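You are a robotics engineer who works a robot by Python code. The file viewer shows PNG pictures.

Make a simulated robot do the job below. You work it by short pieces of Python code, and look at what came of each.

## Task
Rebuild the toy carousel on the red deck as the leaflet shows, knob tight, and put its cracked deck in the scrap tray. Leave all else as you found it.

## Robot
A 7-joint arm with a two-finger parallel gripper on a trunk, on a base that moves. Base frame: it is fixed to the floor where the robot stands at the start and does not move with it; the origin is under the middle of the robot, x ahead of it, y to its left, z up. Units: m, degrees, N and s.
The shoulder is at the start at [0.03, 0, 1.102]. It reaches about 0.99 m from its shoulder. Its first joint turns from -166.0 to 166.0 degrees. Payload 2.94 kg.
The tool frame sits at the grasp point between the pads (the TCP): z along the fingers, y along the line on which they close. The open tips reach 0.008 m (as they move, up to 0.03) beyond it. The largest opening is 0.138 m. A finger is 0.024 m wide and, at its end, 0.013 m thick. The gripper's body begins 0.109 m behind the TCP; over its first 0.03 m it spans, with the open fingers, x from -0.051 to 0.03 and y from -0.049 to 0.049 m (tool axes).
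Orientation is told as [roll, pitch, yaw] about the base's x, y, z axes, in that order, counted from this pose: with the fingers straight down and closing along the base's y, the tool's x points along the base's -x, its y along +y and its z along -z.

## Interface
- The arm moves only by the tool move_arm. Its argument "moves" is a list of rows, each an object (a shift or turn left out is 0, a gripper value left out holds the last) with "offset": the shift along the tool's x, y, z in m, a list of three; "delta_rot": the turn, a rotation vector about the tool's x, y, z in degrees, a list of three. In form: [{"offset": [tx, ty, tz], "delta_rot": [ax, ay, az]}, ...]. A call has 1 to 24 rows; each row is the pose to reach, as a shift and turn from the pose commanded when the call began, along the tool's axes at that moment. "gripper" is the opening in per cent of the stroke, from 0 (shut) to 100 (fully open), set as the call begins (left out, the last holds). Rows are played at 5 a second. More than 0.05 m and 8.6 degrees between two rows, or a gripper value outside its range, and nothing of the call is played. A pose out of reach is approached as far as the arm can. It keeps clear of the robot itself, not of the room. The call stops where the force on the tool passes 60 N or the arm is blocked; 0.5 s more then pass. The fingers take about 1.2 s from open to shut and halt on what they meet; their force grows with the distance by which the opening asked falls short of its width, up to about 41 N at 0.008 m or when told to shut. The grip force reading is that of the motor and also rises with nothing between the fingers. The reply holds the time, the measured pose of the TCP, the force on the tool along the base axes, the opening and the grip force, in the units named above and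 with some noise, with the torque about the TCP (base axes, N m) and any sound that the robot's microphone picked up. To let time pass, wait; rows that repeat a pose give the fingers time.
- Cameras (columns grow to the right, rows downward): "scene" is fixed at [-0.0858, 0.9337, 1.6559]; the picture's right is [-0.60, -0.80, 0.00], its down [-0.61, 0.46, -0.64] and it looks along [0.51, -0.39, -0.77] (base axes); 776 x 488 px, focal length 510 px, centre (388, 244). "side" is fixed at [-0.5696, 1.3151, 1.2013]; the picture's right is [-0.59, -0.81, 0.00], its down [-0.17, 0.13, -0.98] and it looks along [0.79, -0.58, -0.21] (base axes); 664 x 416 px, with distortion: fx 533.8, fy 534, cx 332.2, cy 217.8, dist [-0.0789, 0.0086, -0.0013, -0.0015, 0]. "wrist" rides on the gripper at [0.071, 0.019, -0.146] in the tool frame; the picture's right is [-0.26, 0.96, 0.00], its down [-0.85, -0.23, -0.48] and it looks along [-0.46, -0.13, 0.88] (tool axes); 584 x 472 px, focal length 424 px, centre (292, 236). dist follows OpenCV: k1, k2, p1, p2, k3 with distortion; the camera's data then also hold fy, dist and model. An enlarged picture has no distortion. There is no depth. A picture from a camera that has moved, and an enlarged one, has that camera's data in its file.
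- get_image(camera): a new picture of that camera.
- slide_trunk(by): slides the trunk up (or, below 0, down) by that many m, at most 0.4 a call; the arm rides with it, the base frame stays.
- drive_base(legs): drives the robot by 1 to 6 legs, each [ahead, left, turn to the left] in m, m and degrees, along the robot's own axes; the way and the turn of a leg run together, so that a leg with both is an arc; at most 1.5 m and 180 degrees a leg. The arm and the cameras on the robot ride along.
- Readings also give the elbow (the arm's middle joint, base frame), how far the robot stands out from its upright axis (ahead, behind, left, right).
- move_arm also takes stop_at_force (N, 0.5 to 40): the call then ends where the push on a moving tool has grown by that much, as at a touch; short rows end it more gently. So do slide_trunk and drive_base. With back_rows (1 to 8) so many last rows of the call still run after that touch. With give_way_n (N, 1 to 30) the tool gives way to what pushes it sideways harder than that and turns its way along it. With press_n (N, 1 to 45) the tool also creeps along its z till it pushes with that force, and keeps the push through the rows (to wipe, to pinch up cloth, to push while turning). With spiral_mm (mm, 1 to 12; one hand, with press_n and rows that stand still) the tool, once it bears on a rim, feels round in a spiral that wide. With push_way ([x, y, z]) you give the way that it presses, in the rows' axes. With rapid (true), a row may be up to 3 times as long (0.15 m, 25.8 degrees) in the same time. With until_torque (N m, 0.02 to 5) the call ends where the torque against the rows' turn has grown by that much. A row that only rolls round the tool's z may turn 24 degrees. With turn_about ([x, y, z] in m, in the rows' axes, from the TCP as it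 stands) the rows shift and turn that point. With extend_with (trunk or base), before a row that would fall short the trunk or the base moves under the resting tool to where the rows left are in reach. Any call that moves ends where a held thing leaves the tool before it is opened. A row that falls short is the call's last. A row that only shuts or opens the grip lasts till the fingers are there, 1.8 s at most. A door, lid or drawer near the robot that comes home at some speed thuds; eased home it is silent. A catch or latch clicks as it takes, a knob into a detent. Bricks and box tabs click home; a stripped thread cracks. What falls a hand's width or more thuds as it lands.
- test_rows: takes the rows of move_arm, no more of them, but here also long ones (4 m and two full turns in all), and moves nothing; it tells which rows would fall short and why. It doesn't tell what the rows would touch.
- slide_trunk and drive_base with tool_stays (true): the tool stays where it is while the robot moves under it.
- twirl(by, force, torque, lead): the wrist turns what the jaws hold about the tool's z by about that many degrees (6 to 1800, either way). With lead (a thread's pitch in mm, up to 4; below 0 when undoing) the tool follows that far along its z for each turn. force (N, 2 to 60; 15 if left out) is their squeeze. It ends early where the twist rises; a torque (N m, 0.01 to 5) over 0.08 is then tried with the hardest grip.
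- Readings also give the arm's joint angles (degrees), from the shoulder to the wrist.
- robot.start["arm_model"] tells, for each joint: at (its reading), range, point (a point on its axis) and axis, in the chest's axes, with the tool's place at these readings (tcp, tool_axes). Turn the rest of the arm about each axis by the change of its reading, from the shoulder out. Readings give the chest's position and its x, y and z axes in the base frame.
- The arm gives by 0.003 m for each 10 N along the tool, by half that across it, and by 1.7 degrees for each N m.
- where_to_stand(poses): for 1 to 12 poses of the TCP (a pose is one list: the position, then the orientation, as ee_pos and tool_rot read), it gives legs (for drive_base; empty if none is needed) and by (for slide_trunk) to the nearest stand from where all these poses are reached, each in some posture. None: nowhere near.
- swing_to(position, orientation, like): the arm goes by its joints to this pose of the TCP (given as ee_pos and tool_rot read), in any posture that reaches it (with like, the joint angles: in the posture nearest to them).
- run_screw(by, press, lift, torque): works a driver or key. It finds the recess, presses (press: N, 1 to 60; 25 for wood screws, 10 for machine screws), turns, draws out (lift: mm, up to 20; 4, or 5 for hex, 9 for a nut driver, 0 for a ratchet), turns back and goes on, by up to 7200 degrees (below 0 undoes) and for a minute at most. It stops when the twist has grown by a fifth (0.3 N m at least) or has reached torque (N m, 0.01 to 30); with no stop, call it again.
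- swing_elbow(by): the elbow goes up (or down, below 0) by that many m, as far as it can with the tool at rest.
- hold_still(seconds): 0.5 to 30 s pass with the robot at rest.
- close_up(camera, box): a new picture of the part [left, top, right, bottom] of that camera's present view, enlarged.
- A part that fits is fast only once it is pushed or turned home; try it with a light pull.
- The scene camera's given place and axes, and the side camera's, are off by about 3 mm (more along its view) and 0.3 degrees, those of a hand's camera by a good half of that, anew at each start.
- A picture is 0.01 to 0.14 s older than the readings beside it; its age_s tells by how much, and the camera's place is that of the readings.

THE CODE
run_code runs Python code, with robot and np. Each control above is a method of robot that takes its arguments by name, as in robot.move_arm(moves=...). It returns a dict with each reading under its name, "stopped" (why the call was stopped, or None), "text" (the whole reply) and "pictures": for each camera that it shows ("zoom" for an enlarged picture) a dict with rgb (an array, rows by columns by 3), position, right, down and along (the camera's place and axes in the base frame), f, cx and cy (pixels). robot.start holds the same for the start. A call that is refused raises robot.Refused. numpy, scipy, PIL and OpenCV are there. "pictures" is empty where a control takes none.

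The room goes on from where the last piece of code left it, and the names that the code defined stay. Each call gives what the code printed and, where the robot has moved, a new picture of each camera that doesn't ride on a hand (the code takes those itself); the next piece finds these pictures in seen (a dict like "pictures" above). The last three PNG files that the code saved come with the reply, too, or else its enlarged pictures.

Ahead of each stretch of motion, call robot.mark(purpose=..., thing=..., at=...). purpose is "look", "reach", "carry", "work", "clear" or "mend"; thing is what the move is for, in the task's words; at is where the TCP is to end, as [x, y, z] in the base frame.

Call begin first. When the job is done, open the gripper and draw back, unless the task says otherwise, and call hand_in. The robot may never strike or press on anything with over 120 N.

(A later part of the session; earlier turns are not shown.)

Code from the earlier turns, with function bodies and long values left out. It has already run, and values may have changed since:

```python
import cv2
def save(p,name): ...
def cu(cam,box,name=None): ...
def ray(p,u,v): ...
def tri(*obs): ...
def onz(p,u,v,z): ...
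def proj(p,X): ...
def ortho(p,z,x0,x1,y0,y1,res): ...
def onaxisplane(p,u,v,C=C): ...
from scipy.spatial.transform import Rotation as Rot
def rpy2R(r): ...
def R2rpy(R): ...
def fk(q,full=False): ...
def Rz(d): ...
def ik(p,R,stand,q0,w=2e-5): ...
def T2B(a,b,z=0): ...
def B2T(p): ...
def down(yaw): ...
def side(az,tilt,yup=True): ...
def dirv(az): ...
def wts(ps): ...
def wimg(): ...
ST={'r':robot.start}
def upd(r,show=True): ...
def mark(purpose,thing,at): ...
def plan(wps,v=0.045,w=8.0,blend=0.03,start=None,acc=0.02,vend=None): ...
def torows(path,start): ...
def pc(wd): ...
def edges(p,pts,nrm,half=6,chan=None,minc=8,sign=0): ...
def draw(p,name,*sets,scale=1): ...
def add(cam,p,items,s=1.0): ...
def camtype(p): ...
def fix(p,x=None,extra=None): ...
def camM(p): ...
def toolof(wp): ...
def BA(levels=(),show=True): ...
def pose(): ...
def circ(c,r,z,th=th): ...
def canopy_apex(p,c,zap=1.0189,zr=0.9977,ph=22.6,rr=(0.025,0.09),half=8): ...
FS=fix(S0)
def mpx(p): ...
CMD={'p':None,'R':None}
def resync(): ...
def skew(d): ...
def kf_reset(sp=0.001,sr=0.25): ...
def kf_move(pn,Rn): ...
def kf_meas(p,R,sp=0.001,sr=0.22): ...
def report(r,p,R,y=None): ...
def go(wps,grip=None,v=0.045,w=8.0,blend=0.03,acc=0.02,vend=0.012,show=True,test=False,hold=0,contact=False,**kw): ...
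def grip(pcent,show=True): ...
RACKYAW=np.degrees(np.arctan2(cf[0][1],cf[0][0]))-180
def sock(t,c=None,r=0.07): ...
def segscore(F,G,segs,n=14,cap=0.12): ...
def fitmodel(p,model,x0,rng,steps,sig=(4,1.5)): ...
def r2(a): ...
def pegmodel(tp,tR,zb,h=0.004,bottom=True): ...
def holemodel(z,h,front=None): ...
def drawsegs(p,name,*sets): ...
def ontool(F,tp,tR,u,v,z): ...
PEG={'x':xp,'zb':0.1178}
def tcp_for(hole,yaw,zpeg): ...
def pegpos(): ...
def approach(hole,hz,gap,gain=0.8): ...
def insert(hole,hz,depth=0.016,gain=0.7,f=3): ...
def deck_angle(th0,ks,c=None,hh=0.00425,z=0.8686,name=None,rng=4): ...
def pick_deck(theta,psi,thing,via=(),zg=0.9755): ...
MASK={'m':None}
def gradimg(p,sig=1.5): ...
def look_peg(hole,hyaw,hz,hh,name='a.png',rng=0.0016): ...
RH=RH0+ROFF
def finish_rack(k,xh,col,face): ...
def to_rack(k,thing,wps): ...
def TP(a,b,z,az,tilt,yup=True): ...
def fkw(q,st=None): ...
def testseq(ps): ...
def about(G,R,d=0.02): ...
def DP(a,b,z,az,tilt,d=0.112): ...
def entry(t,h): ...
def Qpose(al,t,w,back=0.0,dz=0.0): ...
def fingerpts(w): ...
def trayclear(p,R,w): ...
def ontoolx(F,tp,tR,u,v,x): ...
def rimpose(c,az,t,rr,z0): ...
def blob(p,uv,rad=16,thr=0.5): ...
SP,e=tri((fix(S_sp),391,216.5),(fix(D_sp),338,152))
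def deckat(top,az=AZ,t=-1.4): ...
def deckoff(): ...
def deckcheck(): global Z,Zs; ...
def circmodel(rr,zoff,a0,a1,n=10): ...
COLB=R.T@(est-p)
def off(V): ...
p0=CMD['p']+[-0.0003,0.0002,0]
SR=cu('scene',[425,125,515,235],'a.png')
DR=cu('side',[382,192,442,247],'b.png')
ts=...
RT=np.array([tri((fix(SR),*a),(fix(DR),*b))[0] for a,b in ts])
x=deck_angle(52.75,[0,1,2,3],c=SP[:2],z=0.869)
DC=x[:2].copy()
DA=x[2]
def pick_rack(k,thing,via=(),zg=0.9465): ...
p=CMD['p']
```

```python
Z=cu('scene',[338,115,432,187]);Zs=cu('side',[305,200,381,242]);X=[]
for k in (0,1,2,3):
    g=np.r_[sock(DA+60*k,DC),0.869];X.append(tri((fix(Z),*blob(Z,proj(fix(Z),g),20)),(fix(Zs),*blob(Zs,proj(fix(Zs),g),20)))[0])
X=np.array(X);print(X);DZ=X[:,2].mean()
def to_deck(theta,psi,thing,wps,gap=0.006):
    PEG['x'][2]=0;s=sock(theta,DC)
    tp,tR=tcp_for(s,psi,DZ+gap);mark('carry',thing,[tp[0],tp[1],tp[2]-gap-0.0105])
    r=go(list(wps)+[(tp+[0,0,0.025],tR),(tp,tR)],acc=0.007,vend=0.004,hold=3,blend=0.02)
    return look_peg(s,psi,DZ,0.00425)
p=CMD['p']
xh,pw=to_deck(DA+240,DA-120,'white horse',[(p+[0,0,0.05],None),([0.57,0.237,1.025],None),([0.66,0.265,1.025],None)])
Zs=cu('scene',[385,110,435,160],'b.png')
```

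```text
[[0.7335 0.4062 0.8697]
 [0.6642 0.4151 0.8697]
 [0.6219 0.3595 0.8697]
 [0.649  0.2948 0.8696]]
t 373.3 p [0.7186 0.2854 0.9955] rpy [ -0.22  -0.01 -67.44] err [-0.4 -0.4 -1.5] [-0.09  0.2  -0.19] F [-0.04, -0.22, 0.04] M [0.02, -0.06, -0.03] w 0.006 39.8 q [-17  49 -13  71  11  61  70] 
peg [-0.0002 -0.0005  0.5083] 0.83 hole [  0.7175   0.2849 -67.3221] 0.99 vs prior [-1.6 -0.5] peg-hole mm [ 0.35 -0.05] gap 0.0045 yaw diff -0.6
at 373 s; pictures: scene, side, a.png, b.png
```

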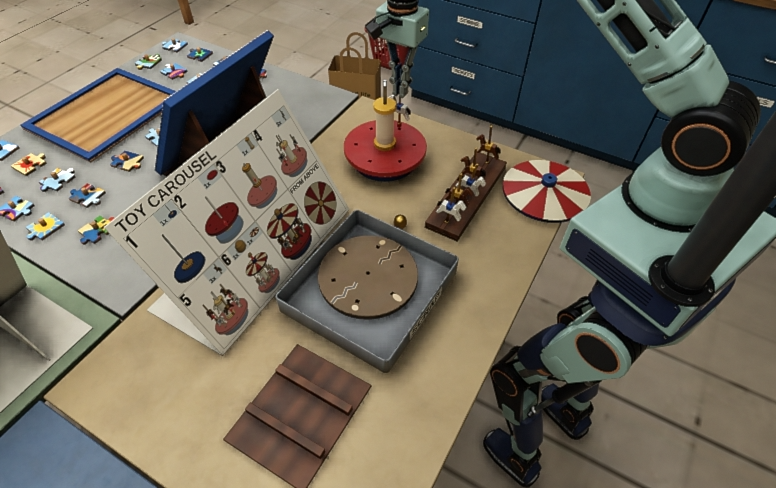

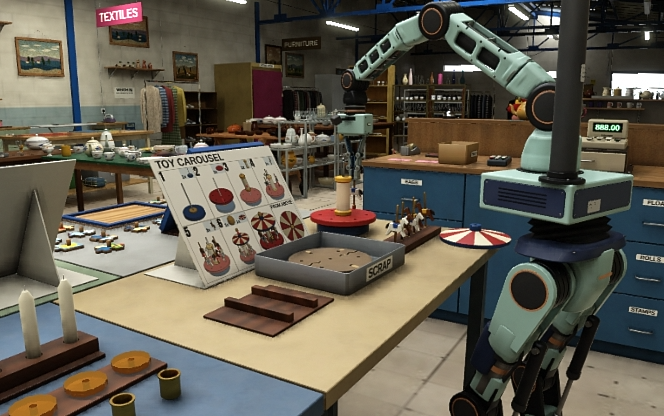

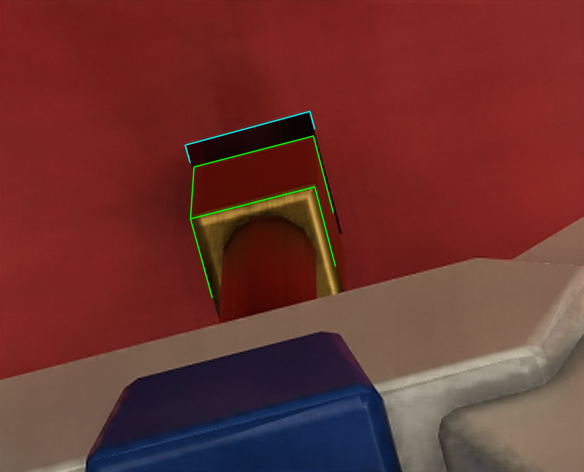

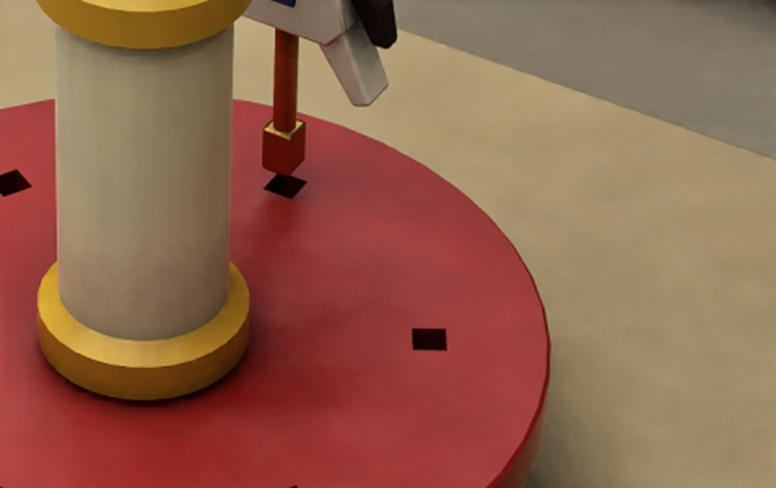

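```python
def boxedges(p,yaw,h=0.004,H=0.012):
    cam=np.array(p['position'])
    def m(x):
        cs=[np.r_[x[:2]+r2(yaw)@[a,b],x[2]] for a,b in [(h,h),(-h,h),(-h,-h),(h,-h)]];S=[];vis=[]
        for i in range(4):
            a,b=cs[i],cs[(i+1)%4];n=(a+b)/2-x;vis.append(n[:2]@(cam-x)[:2]/np.linalg.norm(n)/np.linalg.norm((cam-x)[:2])>0.05)
            if vis[-1]:S+=[(a,b,1.),(a+[0,0,H],b+[0,0,H],.7)]
        for i in range(4):
            if vis[i]!=vis[i-1]:S.append((cs[i],cs[i]+[0,0,H],1.))
        return S
    return m
def scene_rel(xh,pw,name='b.png'):
    u,v=proj(FS,pw);Z=cu('scene',[int(u)-16,int(v)-13,int(u)+16,int(v)+7]);F=fix(Z)
    yaw=R2rpy(toolof(ST['w'])[1])[2]-PEG['x'][2];bm=boxedges(Z,yaw)
    xb,s1=fitmodel(Z,bm,pw,[0.004,0.004,0],[0.0005,0.0005,1e-7],sig=(5,2.5))
    pts=proj(F,[np.r_[xb[:2]+r2(yaw)@[a,b],xb[2]+z] for a in(-.0044,.0044) for b in(-.0044,.0044) for z in (-0.0003,0.03)])
    m=np.zeros(Z['rgb'].shape[:2],np.uint8);cv2.fillConvexPoly(m,cv2.convexHull(pts.astype(np.int32)),1);MASK['m']=m>0
    try: hm=holemodel(DZ,0.00425);xs,s2=fitmodel(Z,hm,xh,[0.003,0.003,0],[0.0005,0.0005,1e-4],sig=(5,2.5))
    finally: MASK['m']=None
    drawsegs(Z,name,bm(xb),hm(xs))
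    def slope(cam,X): d=X-cam;return d[:2]/-d[2]
    ks=slope(F['position'],xb);kw=slope(fix(ST['w'])['position'],pw)
    a_s=xb[:2]+ks*(xb[2]-DZ)-xs[:2];a_w=pw[:2]+kw*(pw[2]-DZ)-xh[:2]
    A=np.block([[np.eye(2),ks[:,None]],[3*np.eye(2),3*kw[:,None]]]);sol,res,*_=np.linalg.lstsq(A,np.r_[a_s,3*a_w],rcond=None)
    print('scene fits',round(s1,2),round(s2,2),'offset mm',(sol[:2]*1000).round(2),'gap',round(sol[2]*1000,2),'resid',((A@sol-np.r_[a_s,3*a_w])*1000).round(2),'assumed gap',round((pw[2]-DZ)*1000,2))
    return sol
sol=scene_rel(xh,pw)
```

```text
scene fits 0.88 0.83 offset mm [0.29 0.62] gap 6.78 resid [-0.1  -0.19  0.03  0.06] assumed gap 4.47
at 373 s; pictures: b.png
```

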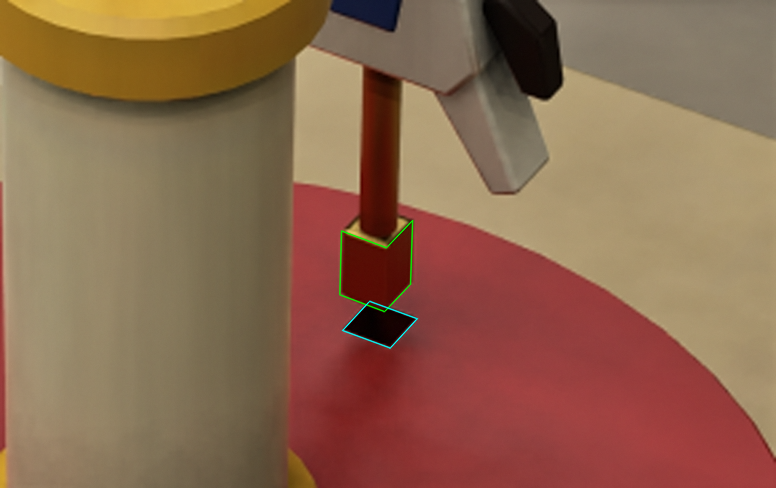

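```python
HOLE=pw-sol
def st():
    d=pegpos()-HOLE;dc=CMD['p']+CMD['R']@np.r_[PEG['x'][:2],PEG['zb']]-HOLE
    print('  peg off',(d*1000).round(2),'cmd off',(dc*1000).round(2));return d,dc
def creep(gap,wa=0.5,hold=1):
    d,dc=st();corr=-(wa*d+(1-wa)*dc)[:2];dz=gap-(0.5*d[2]+0.5*dc[2])
    go([(CMD['p']+np.r_[corr,dz*0.4],None),(CMD['p']+np.r_[corr,dz],None)],v=0.002,acc=0.0015,vend=0.0015,hold=hold,blend=0)
    return st()
d,dc=creep(0.0015)
```

```text
peg off [0.29 0.62 6.78] cmd off [0.93 1.02 7.7 ]
t 374.6 p [0.7192 0.2842 0.9908] rpy [ -0.04  -0.12 -67.47] err [ 0.9 -0.6  0.1] [-0.11 -0.06 -0.2 ] F [0.3, -0.5, 0.5] M [-0.01, -0.04, 0.01] w 0.006 39.5 q [-16  49 -13  72  12  60  70] 
  peg off [ 1.37 -0.65  2.05] cmd off [ 0.53 -0.    1.99]
at 375 s; pictures: scene, side
```

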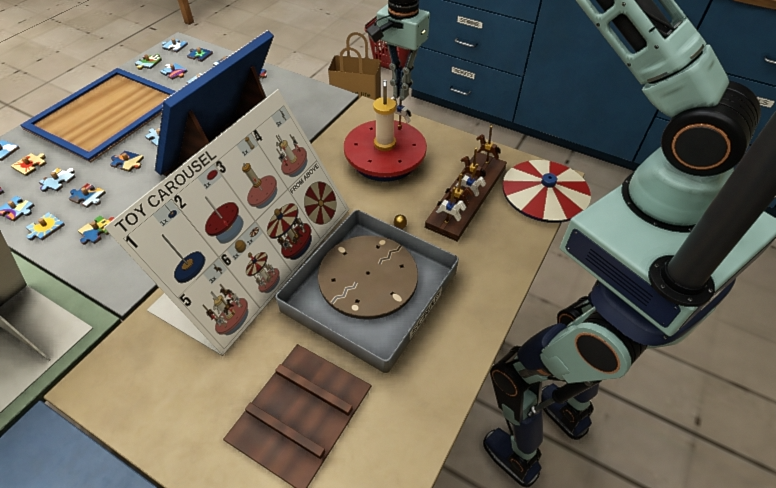

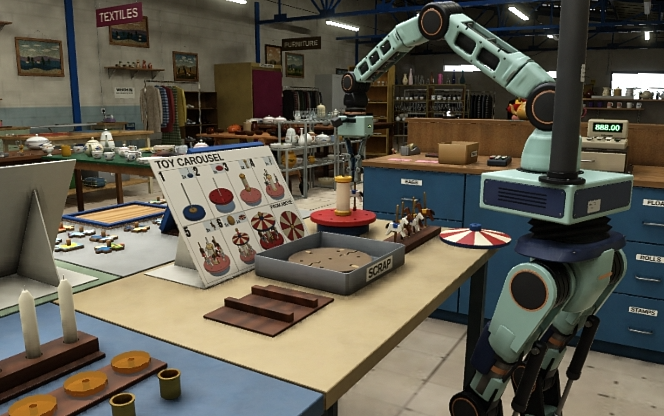

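```python
def push(wa=0.4,f=2.5,depth=0.0135):
    d,dc=st();corr=-(wa*d+(1-wa)*dc)[:2]
    r=go([(CMD['p']+np.r_[corr,-0.0004],None),(CMD['p']+np.r_[corr,-depth-dc[2]],None)],v=0.0016,acc=0.0005,vend=0.003,blend=0,stop_at_force=f,contact=True)
    return st()
d,dc=push()
Zw=cu('wrist',[262,118,322,166],'a.png');u,v=proj(FS,HOLE);Z=cu('scene',[int(u)-16,int(v)-13,int(u)+16,int(v)+7],'b.png')
```

```text
peg off [ 1.37 -0.65  2.05] cmd off [ 0.53 -0.    1.99]
t 376.2 p [0.7157 0.2846 0.9896] rpy [ -0.09  -0.02 -67.5 ] err [-1.9 -0.3  0. ] [-0.02  0.04 -0.19] F [-0.4, -0.3, 0.6] M [-0.02, -0.01, 0.02] w 0.006 39.8 q [-16  49 -13  72  12  60  70] STOP stopped in row 5: the force on the tool changed by as much as was asked; the commanded pose now lies on the row's line, as far along as the tool got
  peg off [-2.29 -0.09  0.84] cmd off [-0.39  0.25  0.84]
at 376 s; pictures: scene, side, a.png, b.png
```

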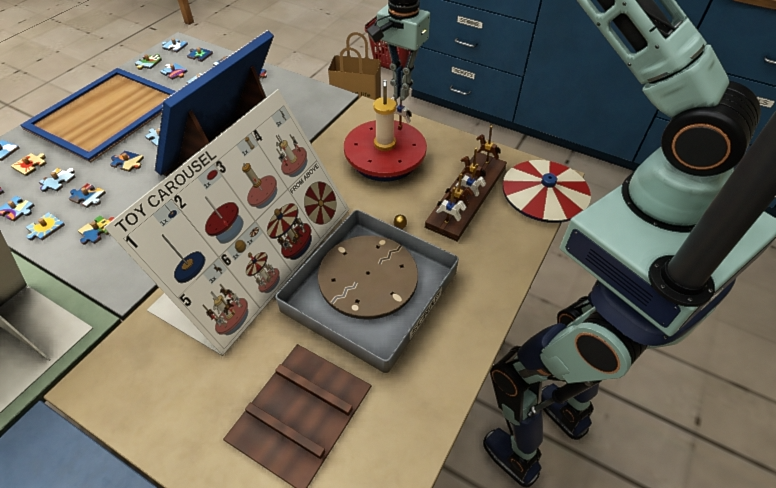

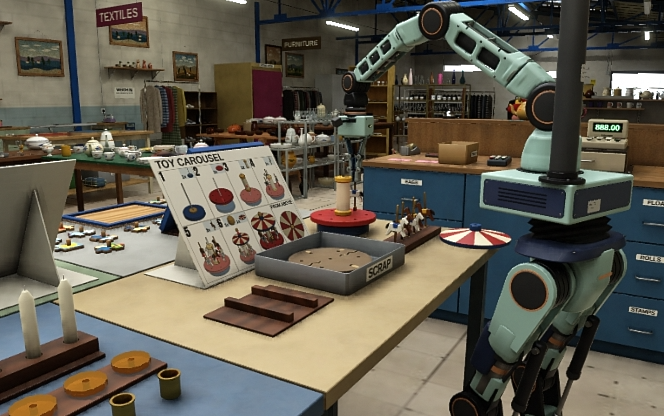

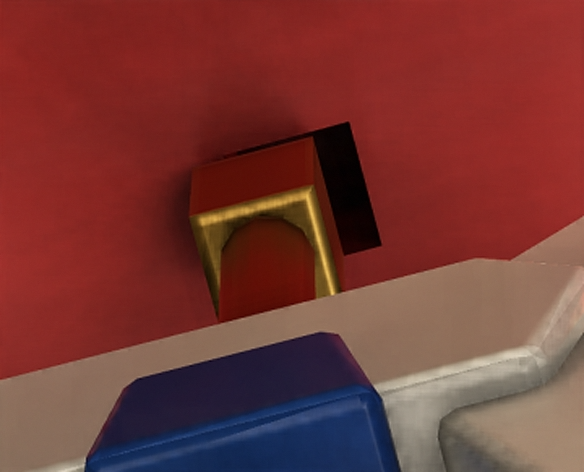

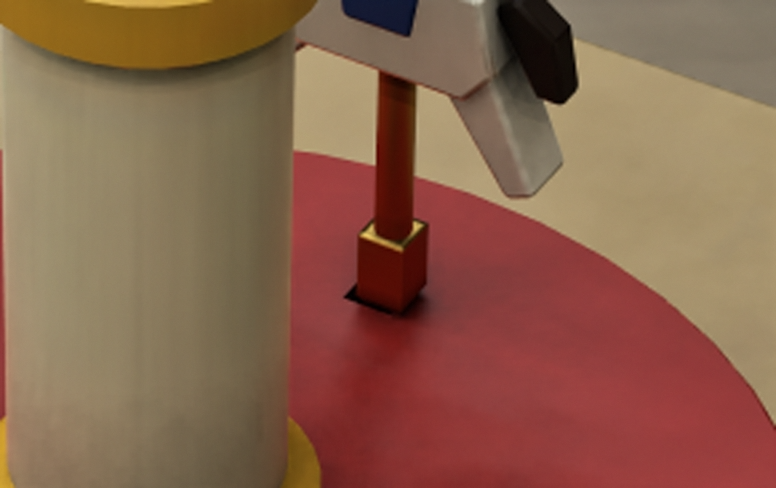

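```python
print(ST['r']['ee_pos'],CMD['p'],toolof(ST['w'])[0])
def pegv(): return np.r_[PEG['x'][:2],PEG['zb']]
def leanR(theta,psi,lo,lf):
    o=dirv(theta);f=dirv(theta+90);top=np.radians(lo)*o+np.radians(lf)*f
    return Rot.from_rotvec(np.cross([0,0,1],top)).as_matrix()@down(psi)
def tipat(tip,R): return (np.array(tip)-R@pegv(),R)
def slide_in(theta,psi,over=0.0012,press=2,lean=3):
    d,dc=st();o=dirv(theta);f=dirv(theta+90);tip=CMD['p']+CMD['R']@pegv();R=leanR(theta,psi,lean,lean)
    goal=np.r_[HOLE[:2],tip[2]]+over*(o+f)
    wp=[]
    if Rot.from_matrix(R@CMD['R'].T).magnitude()>0.02:
        r=go([tipat(tip,R)],v=0.005,w=1.5,acc=0.004,vend=0.004);st()
    r=go([tipat(goal,R)],v=0.0006,acc=0.0006,vend=0.0006,hold=2,press_n=press,contact=True)
    return st()
TE=DA+240;PSI=xh[2]+PEG['x'][2]*0.5
d,dc=slide_in(TE,PSI)
Zw=cu('wrist',[262,118,322,166],'a.png');u,v=proj(FS,HOLE);Z=cu('scene',[int(u)-16,int(v)-13,int(u)+16,int(v)+7],'b.png')
```

```text
[0.7163, 0.283, 0.9908] [0.7176 0.2849 0.9896] [0.7157 0.2846 0.9896]
  peg off [-2.29 -0.09  0.84] cmd off [-0.39  0.25  0.84]
t 377.3 p [0.7241 0.2825 0.99  ] rpy [ -2.95   3.17 -67.13] err [-1.7  1.1  0.8] [0.17 0.02 0.02] F [-0.2, -0.2, -0.2] M [0.03, -0.01, -0.03] w 0.006 39.6 q [-14  53 -12  64  13  68  68] 
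  peg off [-2.13  1.71  1.63] cmd off [-0.77  0.55  1.42]
t 379.0 p [0.7267 0.2795 0.9892] rpy [ -3.04   3.34 -67.07] err [-1.1 -1.1  0. ] [0.29 0.17 0.08] F [-0.48, 0.35, 2.68] M [0.08, 0.11, 0.0] w 0.006 40.5 q [-13  54 -12  64  13  68  68] 
  peg off [ 0.15 -1.13  0.91] cmd off [ 1.51 -0.69  0.83]
at 379 s; pictures: scene, side, a.png, b.png
```

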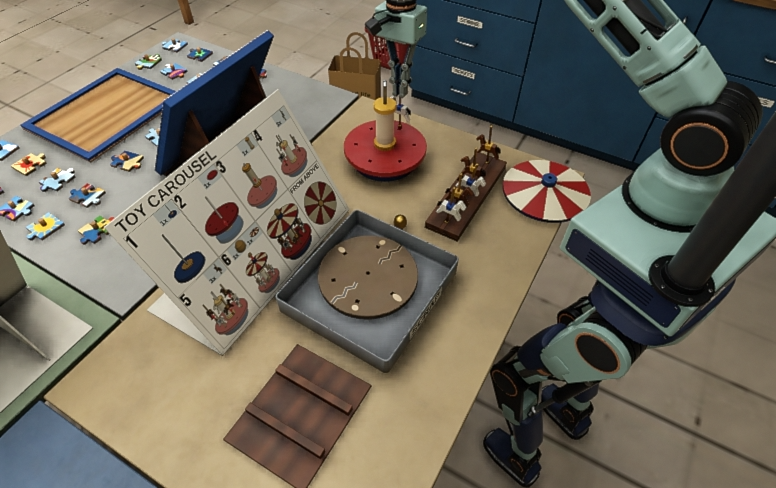

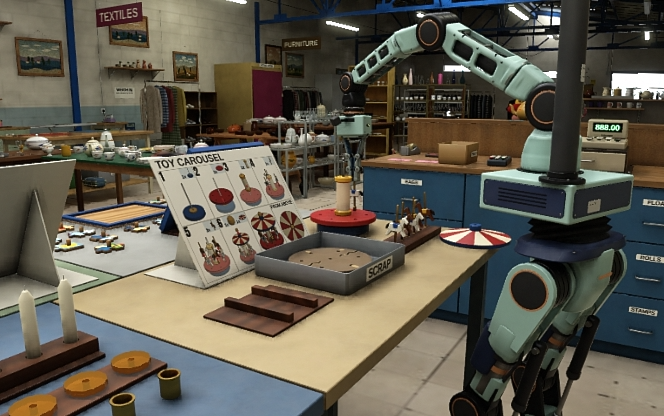

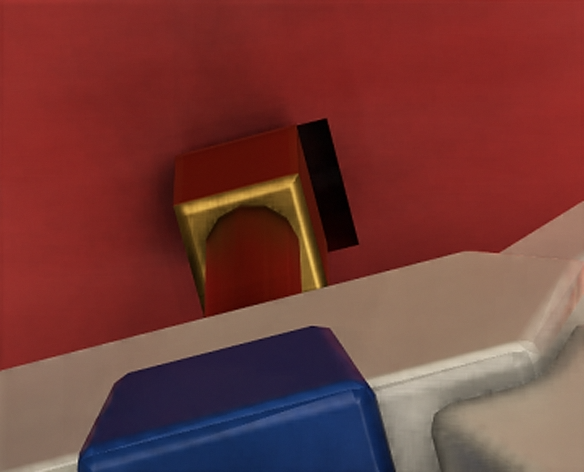

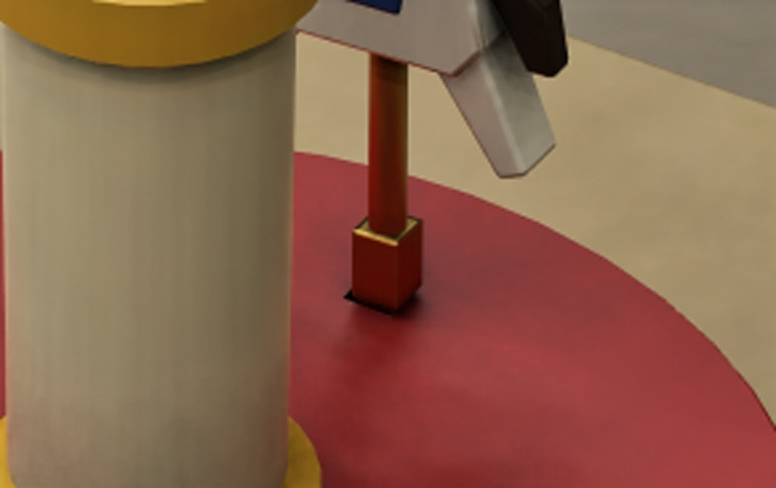

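```python
def shots():
    global Zw,Z
    Zw=cu('wrist',[262,118,322,166],'a.png');u,v=proj(FS,HOLE);Z=cu('scene',[int(u)-16,int(v)-13,int(u)+16,int(v)+7],'b.png')
o=dirv(TE);f=dirv(TE+90)
r=go([(CMD['p']+0.002*f+0.0006*o,None)],v=0.0005,acc=0.0005,vend=0.0005,hold=2,press_n=1,contact=True);d,dc=st();shots()
```

```text
t 381.1 p [0.7276 0.2815 0.9869] rpy [ -3.06   3.12 -67.11] err [-2.2  0.8 -2.3] [0.07 0.1  0.04] F [-0.2, -0.08, 0.13] M [0.05, 0.05, 0.05] w 0.006 39.6 q [-14  54 -12  63  13  68  68] 
  peg off [ 1.21  0.47 -1.45] cmd off [ 3.25 -0.34 -1.6 ]
at 381 s; pictures: scene, side, a.png, b.png
```

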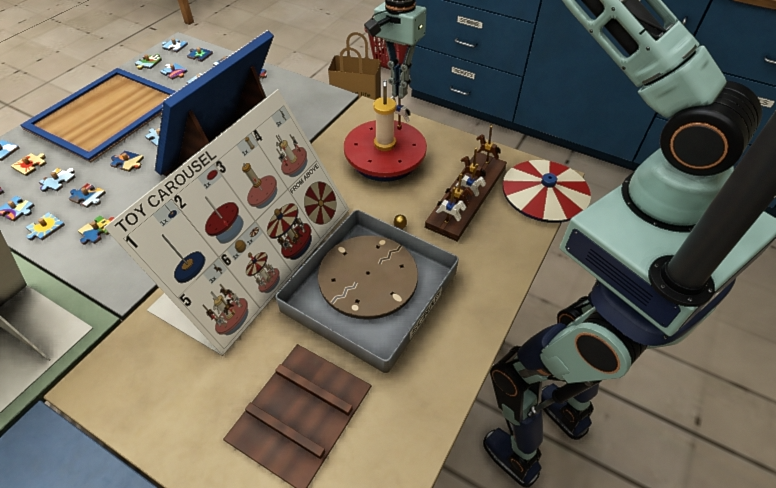

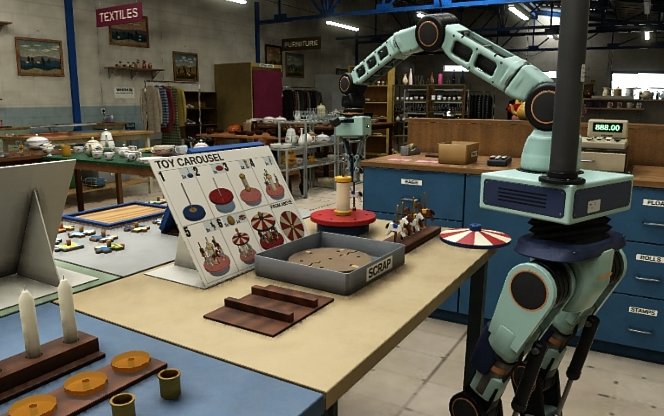

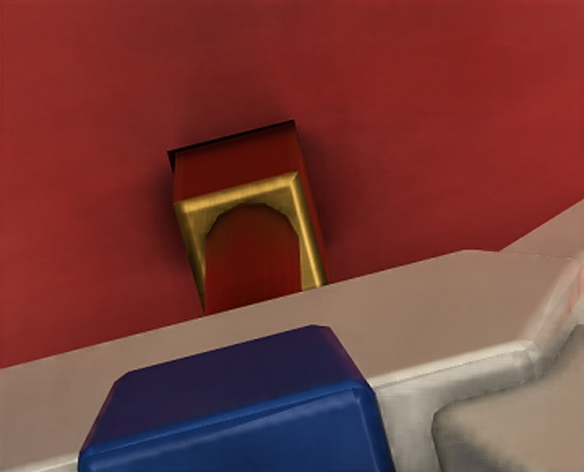

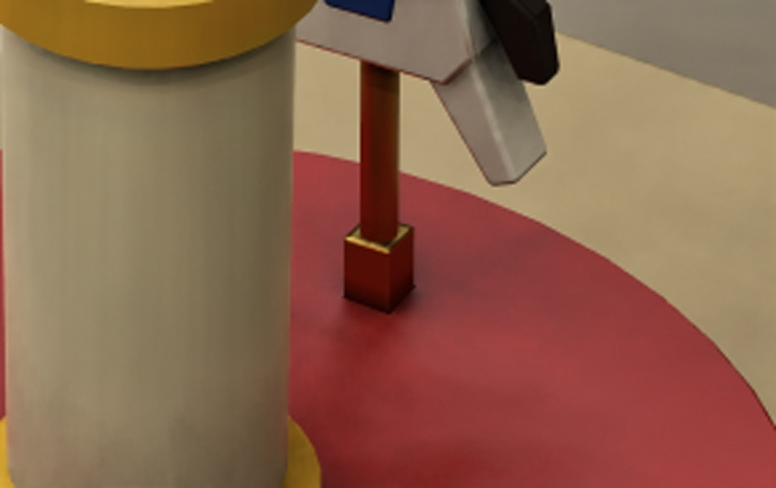

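```python
def seat(psi,xy=(0,0),zc=0.0):
    d,dc=st();R=down(psi);h=HOLE+[xy[0],xy[1],zc]
    r=go([tipat(np.r_[h[:2],min(HOLE[2]+dc[2]-0.001,h[2]-0.005)],R)],v=0.005,w=1.2,acc=0.003,vend=0.004,contact=True)
    r=go([tipat(h+[0,0,-0.015],R)],v=0.0018,acc=0.0018,vend=0.002,stop_at_force=3,contact=True)
    return st()
d,dc=seat(PSI,(0.0008,0.0003),0.0008);shots()
```

```text
peg off [ 1.21  0.47 -1.45] cmd off [ 3.25 -0.34 -1.6 ]
t 382.4 p [0.7181 0.2849 0.9847] rpy [  0.35  -0.09 -67.  ] err [-0.6  0.1  0.2] [ 0.05 -0.36  0.07] F [0.8, -0.7, 0.4] M [-0.01, -0.15, 0.02] w 0.006 39.1 q [-16  49 -13  73  12  59  69] 
t 384.3 p [0.7182 0.2849 0.9788] rpy [  0.01   0.02 -66.99] err [-0.5 -0.  -0. ] [0.02 0.   0.08] F [0.2, 0.0, 0.9] M [-0.01, -0.04, -0.02] w 0.006 40.1 q [-16  50 -13  73  12  59  69] STOP stopped in row 7: the force on the tool changed by as much as was asked; the commanded pose now lies on the row's line, as far along as the tool got
  peg off [ 0.32  0.31 -9.93] cmd off [ 0.75  0.3  -9.94]
at 384 s; pictures: scene, side, a.png, b.png
```

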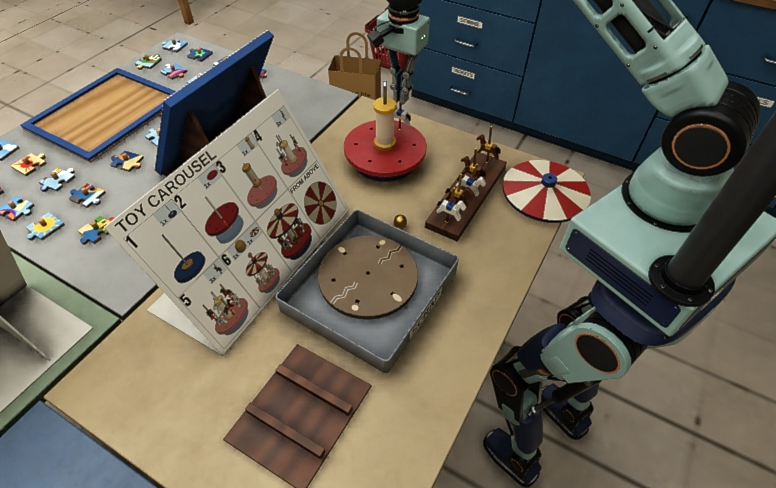

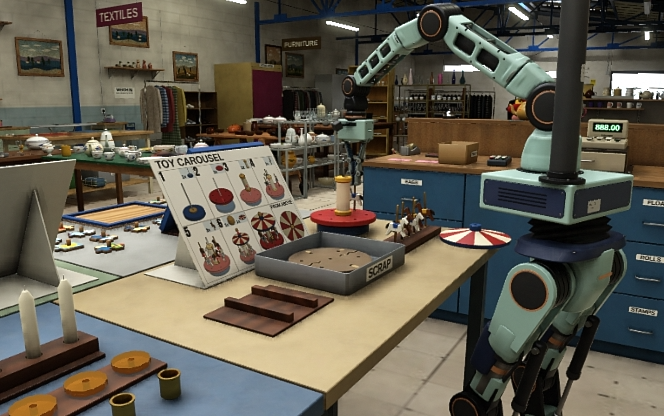

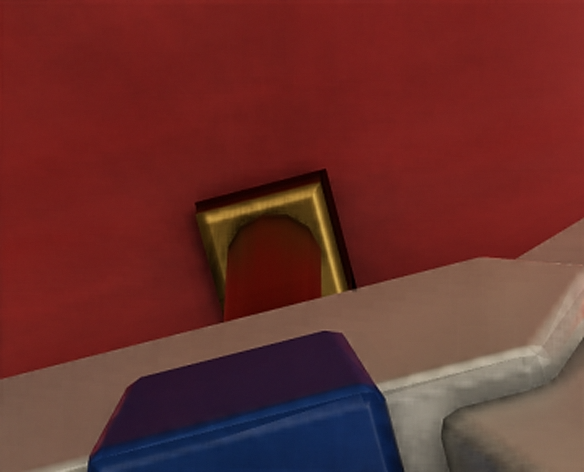

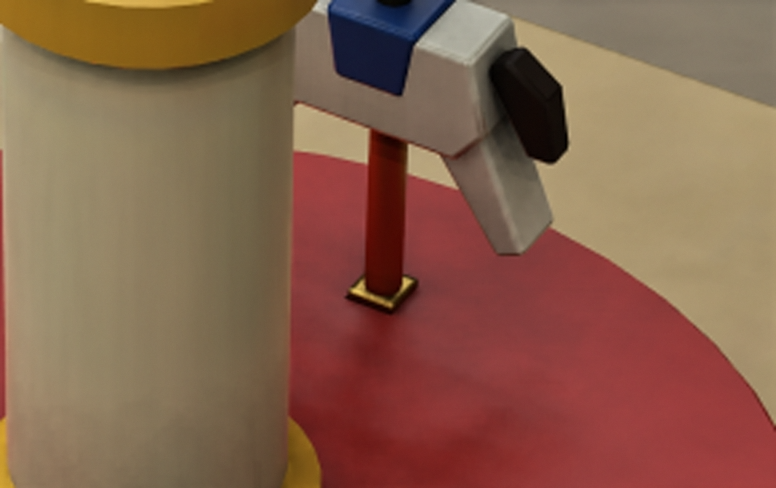

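```python
DZ=0.8685;LEAN=3
def to_deck(theta,psi,thing,wps,gap=0.007):
    global HOLE,PSI,TE
    PEG['x'][2]=0;s=sock(theta,DC);TE=theta
    tp,tR=tipat(np.r_[s,DZ+gap],leanR(theta,psi,LEAN,LEAN));mark('carry',thing,[s[0],s[1],DZ-0.0107+PEG['zb']])
    r=go(list(wps)+[(tp+[0,0,0.025],tR),(tp,tR)],acc=0.007,vend=0.004,hold=2,blend=0.02)
    xh,pw=look_peg(s,psi,DZ,0.00425,rng=0.0024);HOLE=np.r_[xh[:2],DZ];PSI=psi+np.clip(xh[2]-psi,-1.5,1.5)*0.5+0.5*PEG['x'][2]
    return xh,pw
mark('clear','white horse',CMD['p']+[0,0,0.045]);r=grip(pc(0.034))
DC=np.array([0.6912,0.3502])
p=CMD['p']
pick_rack(5,'white horse',via=[(p+[0,0,0.045],None),([0.62,0.27,1.025],None),([0.50,0.36,1.01],None)])
x=deck_angle(DA,[0,1,2,3],c=SP[:2],z=0.8697);DA=x[2]
p=CMD['p']
xh,pw=to_deck(DA,DA-180,'white horse',[(p+[0,0,0.05],None),([0.50,0.405,1.02],None),([0.59,0.44,1.025],None),([*sock(85,DC,r=0.092),1.025],down(-100))])
try: sol=scene_rel(xh,pw)
except Exception as ex: print(ex)
```

```text
t 385.1 p [0.7179 0.2848 0.9785] rpy [  0.     0.01 -66.99] F [0.5, 0.1, -0.09] M [0.02, 0.0, 0.01] w 0.0339 0.0 q [-16  50 -13  73  12  59  69] 
t 388.6 p [0.4318 0.3753 0.9457] rpy [ -0.01   0.1  -67.13] err [-0.5 -0.6 -0.8] [ 0.09  0.05 -0.14] F [-0.4, 0.8, 0.7] M [-0.05, -0.01, 0.02] w 0.0419 0.1 q [-39  24 -10 129   9  28  89] 
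t 389.6 p [0.4317 0.3755 0.9459] rpy [  0.02   0.11 -67.12] F [0.01, 0.15, -0.07] M [-0.01, 0.0, 0.03] w 0.0058 40.0 q [-39  24 -10 129   9  28  89] 
in hand [-0.0003 -0.0002 -0.2832] 0.96 0.11810333281351815
deck [ 0.6913  0.3505 52.5632] 1.0
t 394.5 p [0.7318 0.4144 0.9942] rpy [   3.3    -2.94 -127.32] err [-1.2 -0.1  0.9] [-0.13 -0.27  0.21] F [0.15, 0.18, -0.18] M [-0.02, 0.02, -0.03] w 0.0058 40.1 q [-33  60 -25  54  18  70 140] 
peg [-0.0007 -0.0005 -0.4092] 0.91 hole [   0.7324    0.4045 -129.1342] 0.95 vs prior [-1.4 -1.3] peg-hole mm [0.34 0.73] gap 0.0079 yaw diff 2.2
scene fits 0.85 0.73 offset mm [0.1  0.49] gap 6.77 resid [-0.14 -0.41  0.05  0.14] assumed gap 7.92
at 395 s; pictures: scene, side, a.png, b.png
```

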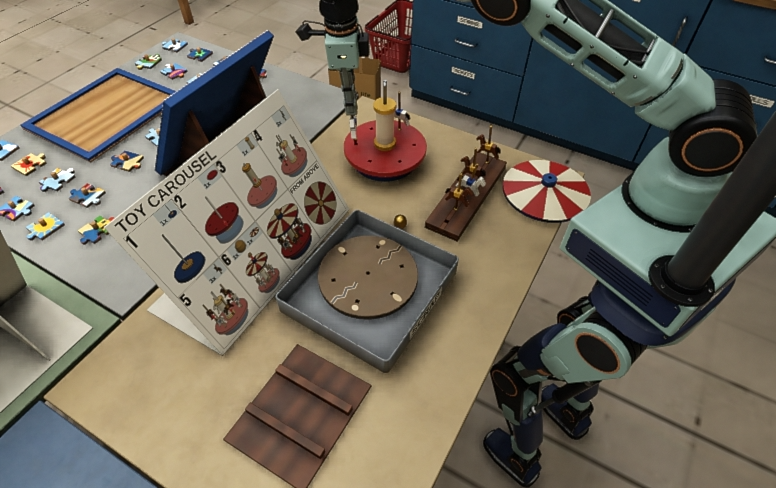

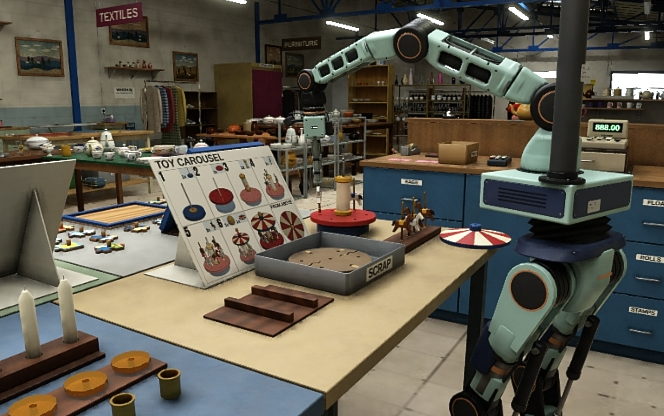

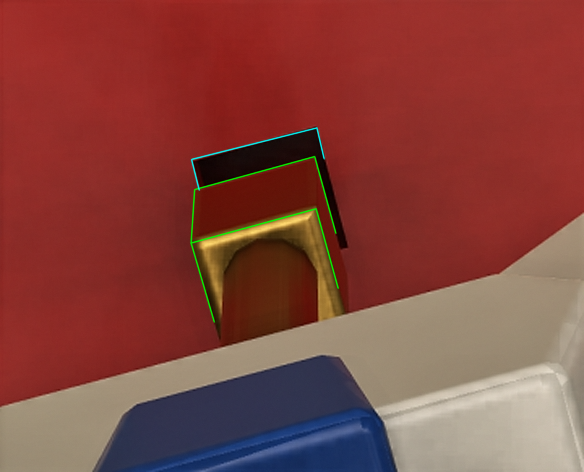

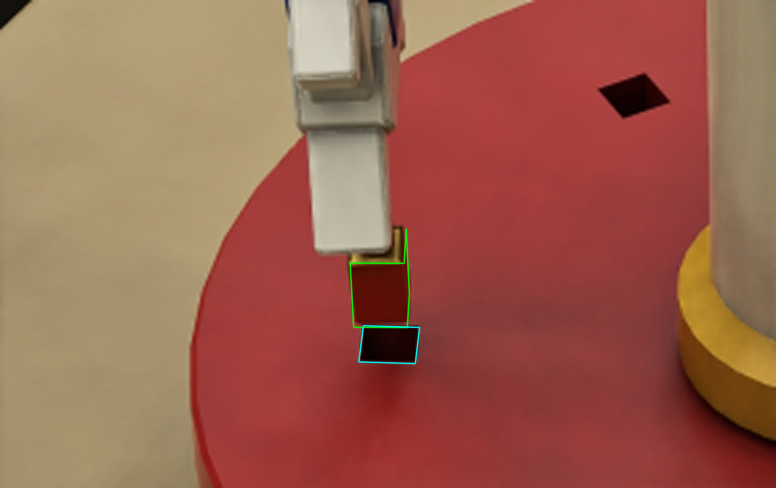

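```python
def land_slide(start=0.0015,over=0.0026,gap=0.0012):
    o=dirv(TE);f=dirv(TE+90);R=leanR(TE,PSI,LEAN,LEAN);d,dc=st();bias=0.3*(d-dc);bias[2]=0
    go([tipat(HOLE-bias-start*(o+f)+[0,0,gap],R)],v=0.003,acc=0.002,vend=0.0015);d,dc=st()
    tip=CMD['p']+CMD['R']@pegv();back=np.zeros(3)
    for u in (o,f):
        if d@u>-0.0003: back+=-(d@u+0.0008)*u
    if back.any(): go([tipat(tip+back,R)],v=0.001,acc=0.001,vend=0.001);d,dc=st();tip=CMD['p']+CMD['R']@pegv()
    goal=np.r_[HOLE[:2],tip[2]]+over*(o+f)
    go([tipat(goal,R)],v=0.0006,acc=0.0001,vend=0.0006,hold=2,press_n=1,contact=True)
    return st()
HOLE=HOLE+[0.0001,0.0001,0.0005]
d,dc=land_slide();shots()
```

```text
peg off [0.24 0.63 7.42] cmd off [0.53 1.02 7.01]
t 395.7 p [0.7325 0.4124 0.9885] rpy [   3.32   -2.86 -128.42] err [-0.   0.8  0.5] [-0.09 -0.26  0.06] F [1.0, 0.3, -0.6] M [-0.02, 0.01, 0.01] w 0.0058 39.8 q [-32  60 -25  54  18  70 141] 
  peg off [ 0.9  -1.35  1.7 ] cmd off [ 0.42 -1.78  1.4 ]
t 399.1 p [0.7322 0.4173 0.983 ] rpy [   3.22   -3.08 -128.24] err [ 0.6  0.1 -5.2] [-0.21 -0.05  0.24] F [0.47, -1.05, 0.55] M [-0.09, -0.06, 0.04] w 0.0058 39.6 q [-33  61 -25  53  18  70 142] 
  peg off [ 0.24  3.33 -3.76] cmd off [-0.4   3.28 -3.71]
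at 399 s; pictures: scene, side, a.png, b.png
```

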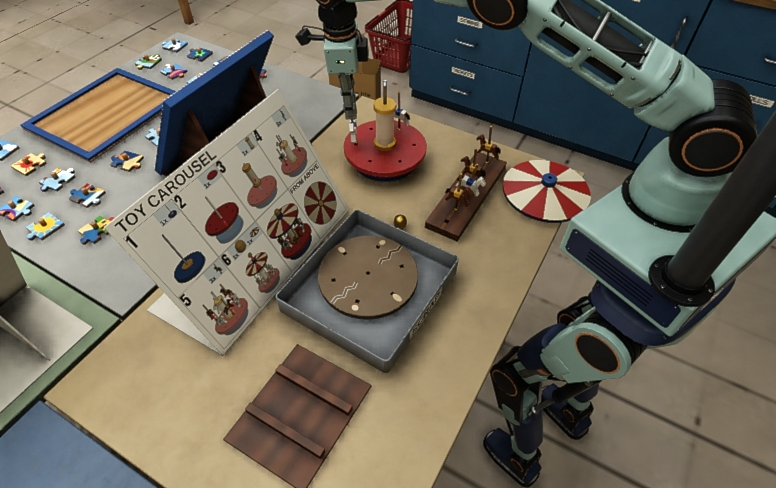

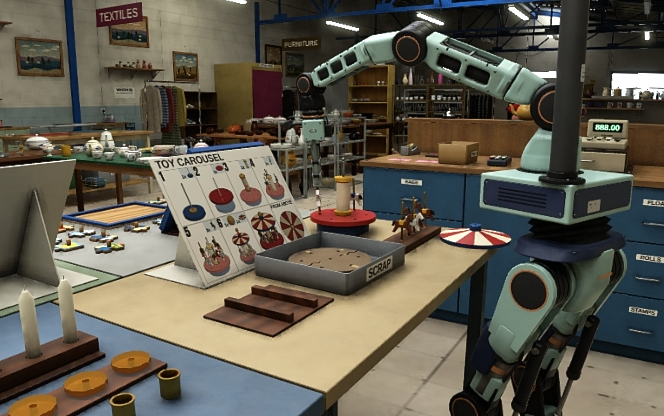

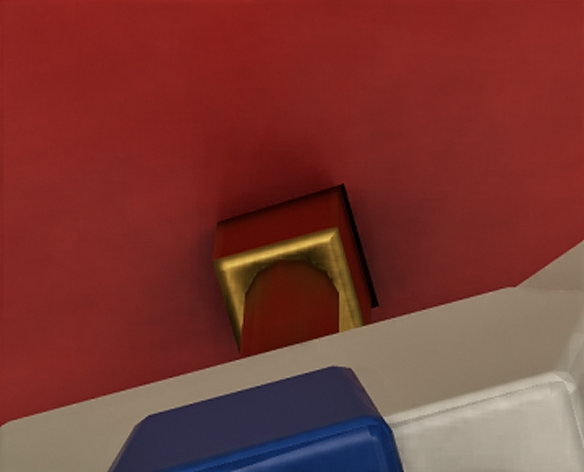

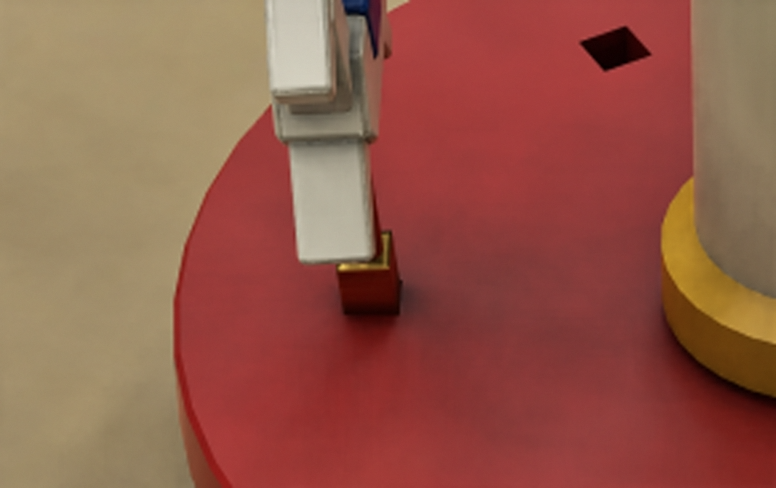

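```python
def seat_release(thing,xy=(0,0)):
    o=dirv(TE);f=dirv(TE+90)
    d,dc=seat(PSI,0.0004*(o+f)[:2]+np.array(xy),0.0)
    Zw=cu('wrist',[262,118,322,166],'c.png')
    if d[2]<-0.0085:
        mark('clear',thing,CMD['p']+[0,0,0.045]);grip(pc(0.034));return True
    return False
def pick_rack(k,thing,via=(),zg=0.9465,op=0.042):
    s=RH[k];mark('reach',thing,[*s,zg])
    wp=list(via)+[([*s,0.995],down(RACKYAW)),([*s,zg],down(RACKYAW))]
    r=go(wp,acc=0.012,vend=0.005,hold=1,blend=0.02,grip=pc(op))
    p,R=toolof(ST['w']);e=R.T@(np.r_[s,p[2]]-p)
    if abs(e[1])>0.0025 or abs(e[0])>0.004:
        go([(CMD['p']+0.6*R@e,None)],v=0.002,acc=0.002,vend=0.002)
    r=grip(0);p,R=toolof(ST['w']);PEG['zb']=p[2]-0.8276
    Z=cu('wrist',[262,118,322,166]);pm=pegmodel(p,R,PEG['zb'],bottom=False);xp,sc=fitmodel(Z,pm,[*(R.T@(np.r_[s,p[2]]-p))[:2],0],[0.002,0.002,3],[0.0004,0.0004,3]);PEG['x']=xp
    drawsegs(Z,'b.png',pm(xp));print('in hand',xp,round(sc,2),PEG['zb']);return r
if seat_release('white horse'):
    p=CMD['p']
    pick_rack(3,'white horse',via=[(p+[0,0,0.048],None),([*sock(100,DC,r=0.08),1.03],down(-95)),([0.55,0.35,1.015],down(-67))],op=0.054)
    x=deck_angle(DA,[1,2,3],c=SP[:2],z=0.8697,name='a.png');DA=x[2]
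```

```text
peg off [ 0.24  3.33 -3.76] cmd off [-0.4   3.28 -3.71]
t 400.4 p [0.7334 0.4063 0.9838] rpy [  -0.27   -0.29 -128.1 ] err [0.2 0.9 1.7] [-0.06  0.39  0.29] F [-0.2, 0.8, 0.5] M [0.13, 0.05, 0.01] w 0.0058 39.8 q [-30  59 -23  56  21  69 138] 
t 402.3 p [0.7333 0.4064 0.9769] rpy [   0.09   -0.31 -128.26] err [ 0.1  1.  -0. ] [-0.3   0.11  0.13] F [-0.2, 0.1, 1.3] M [-0.02, 0.01, -0.03] w 0.0058 39.6 q [-30  60 -23  56  21  68 138] STOP stopped in row 7: the force on the tool changed by as much as was asked; the commanded pose now lies on the row's line, as far along as the tool got
  peg off [ -0.24   0.96 -10.25] cmd off [ -0.08   0.67 -10.23]
t 403.1 p [0.7333 0.4064 0.9769] rpy [   0.09   -0.31 -128.26] F [-0.39, 0.07, 0.38] M [0.03, 0.0, 0.01] w 0.0342 0.1 q [-30  60 -23  56  21  68 138] 
t 407.4 p [0.4689 0.2941 0.9449] rpy [  0.05  -0.25 -67.13] err [ 1.4  1.1 -1.6] [-0.21 -0.14 -0.14] F [0.3, -0.7, 0.3] M [-0.03, -0.02, 0.0] w 0.0541 0.0 q [-27  24 -12 129  10  28  74] 
t 408.4 p [0.4688 0.2941 0.9448] rpy [  0.05  -0.25 -67.13] F [-0.14, 0.11, -0.45] M [0.03, 0.03, 0.0] w 0.006 39.9 q [-27  24 -12 129  10  28  74] 
in hand [-0.0008 -0.0001  0.3477] 0.97 0.11719020759694987
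deck [ 0.6913  0.3507 53.1807] 1.0
at 408 s; pictures: scene, side, c.png, b.png, a.png
```

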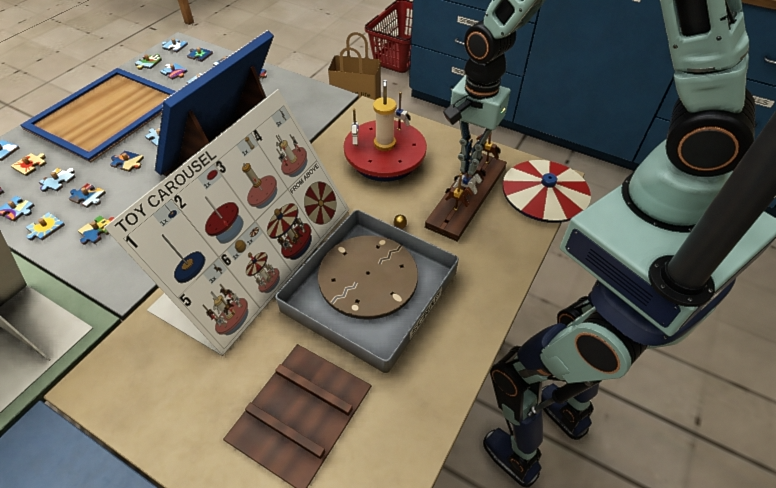

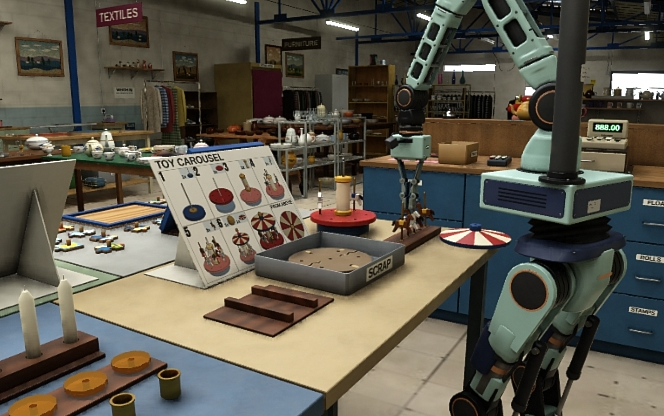

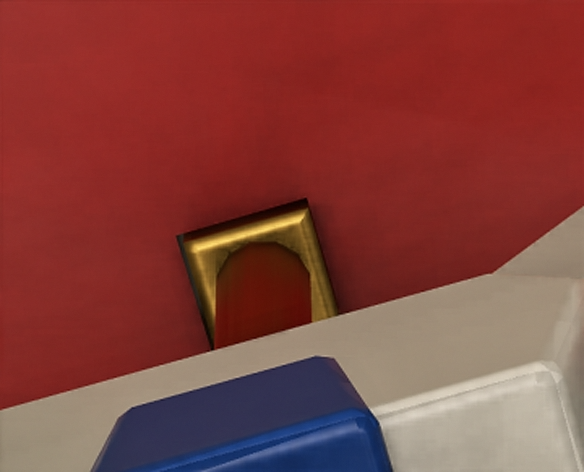

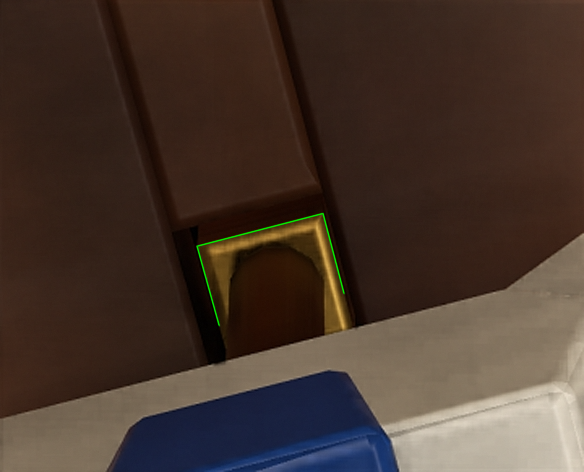

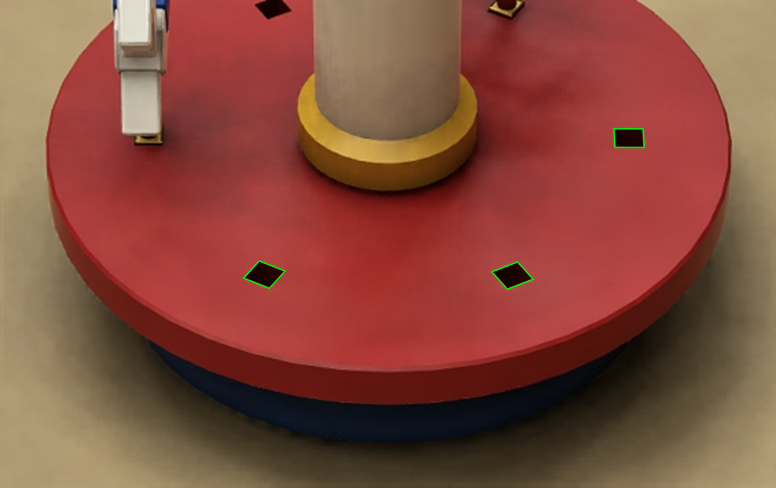

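```python
DC=np.array([0.6908,0.3502])
p=CMD['p']
xh,pw=to_deck(DA+120,DA-60,'white horse',[(p+[0,0,0.05],None),([0.54,0.325,1.02],down(-60)),([0.595,0.358,1.025],down(-12))])
if np.linalg.norm(xh[:2]-sock(TE,DC))<0.0028:
    HOLE=HOLE+[0,0,0.0003]
    d,dc=land_slide(over=0.002)
    Zw=cu('wrist',[262,118,322,166],'b.png');u,v=proj(FS,HOLE);Z=cu('scene',[int(u)-16,int(v)-13,int(u)+16,int(v)+7],'c.png')
```

```text
t 412.9 p [0.6136 0.3524 0.992 ] rpy [ 2.97 -3.08 -7.01] err [-0.1 -0.9 -0.3] [-0.04 -0.08 -0.12] F [0.21, 0.18, -0.37] M [0.02, 0.0, 0.01] w 0.006 39.6 q [-16  34   1 100   1  43  23] 
peg [-0.0011 -0.0003 -0.228 ] 0.84 hole [ 0.6227  0.3592 -7.1784] 0.86 vs prior [1.4 0.7] peg-hole mm [-1.03 -1.95] gap 0.0067 yaw diff 0.4
  peg off [-1.03 -1.95  6.4 ] cmd off [-1.14 -1.21  6.56]
t 413.9 p [0.6162 0.3554 0.9863] rpy [ 2.88 -3.08 -7.06] err [-0.3 -0.5 -0.5] [-0.15 -0.08  0.13] F [-0.7, -1.0, 1.0] M [-0.03, 0.03, 0.04] w 0.006 39.8 q [-17  35   1  99   1  42  24] 
  peg off [1.53 0.77 0.71] cmd off [1.58 1.38 1.04]
t 417.2 p [0.6128 0.3538 0.9817] rpy [ 3.26 -3.16 -6.96] err [ 0.2  1.2 -5. ] [ 0.21 -0.2   0.24] F [0.65, 0.39, -0.08] M [0.07, -0.06, -0.01] w 0.006 39.7 q [-16  34   1 100   2  41  23] 
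  peg off [-1.6  -0.03 -3.91] cmd off [-1.92 -1.44 -3.95]
at 417 s; pictures: scene, side, a.png, b.png, c.png
```

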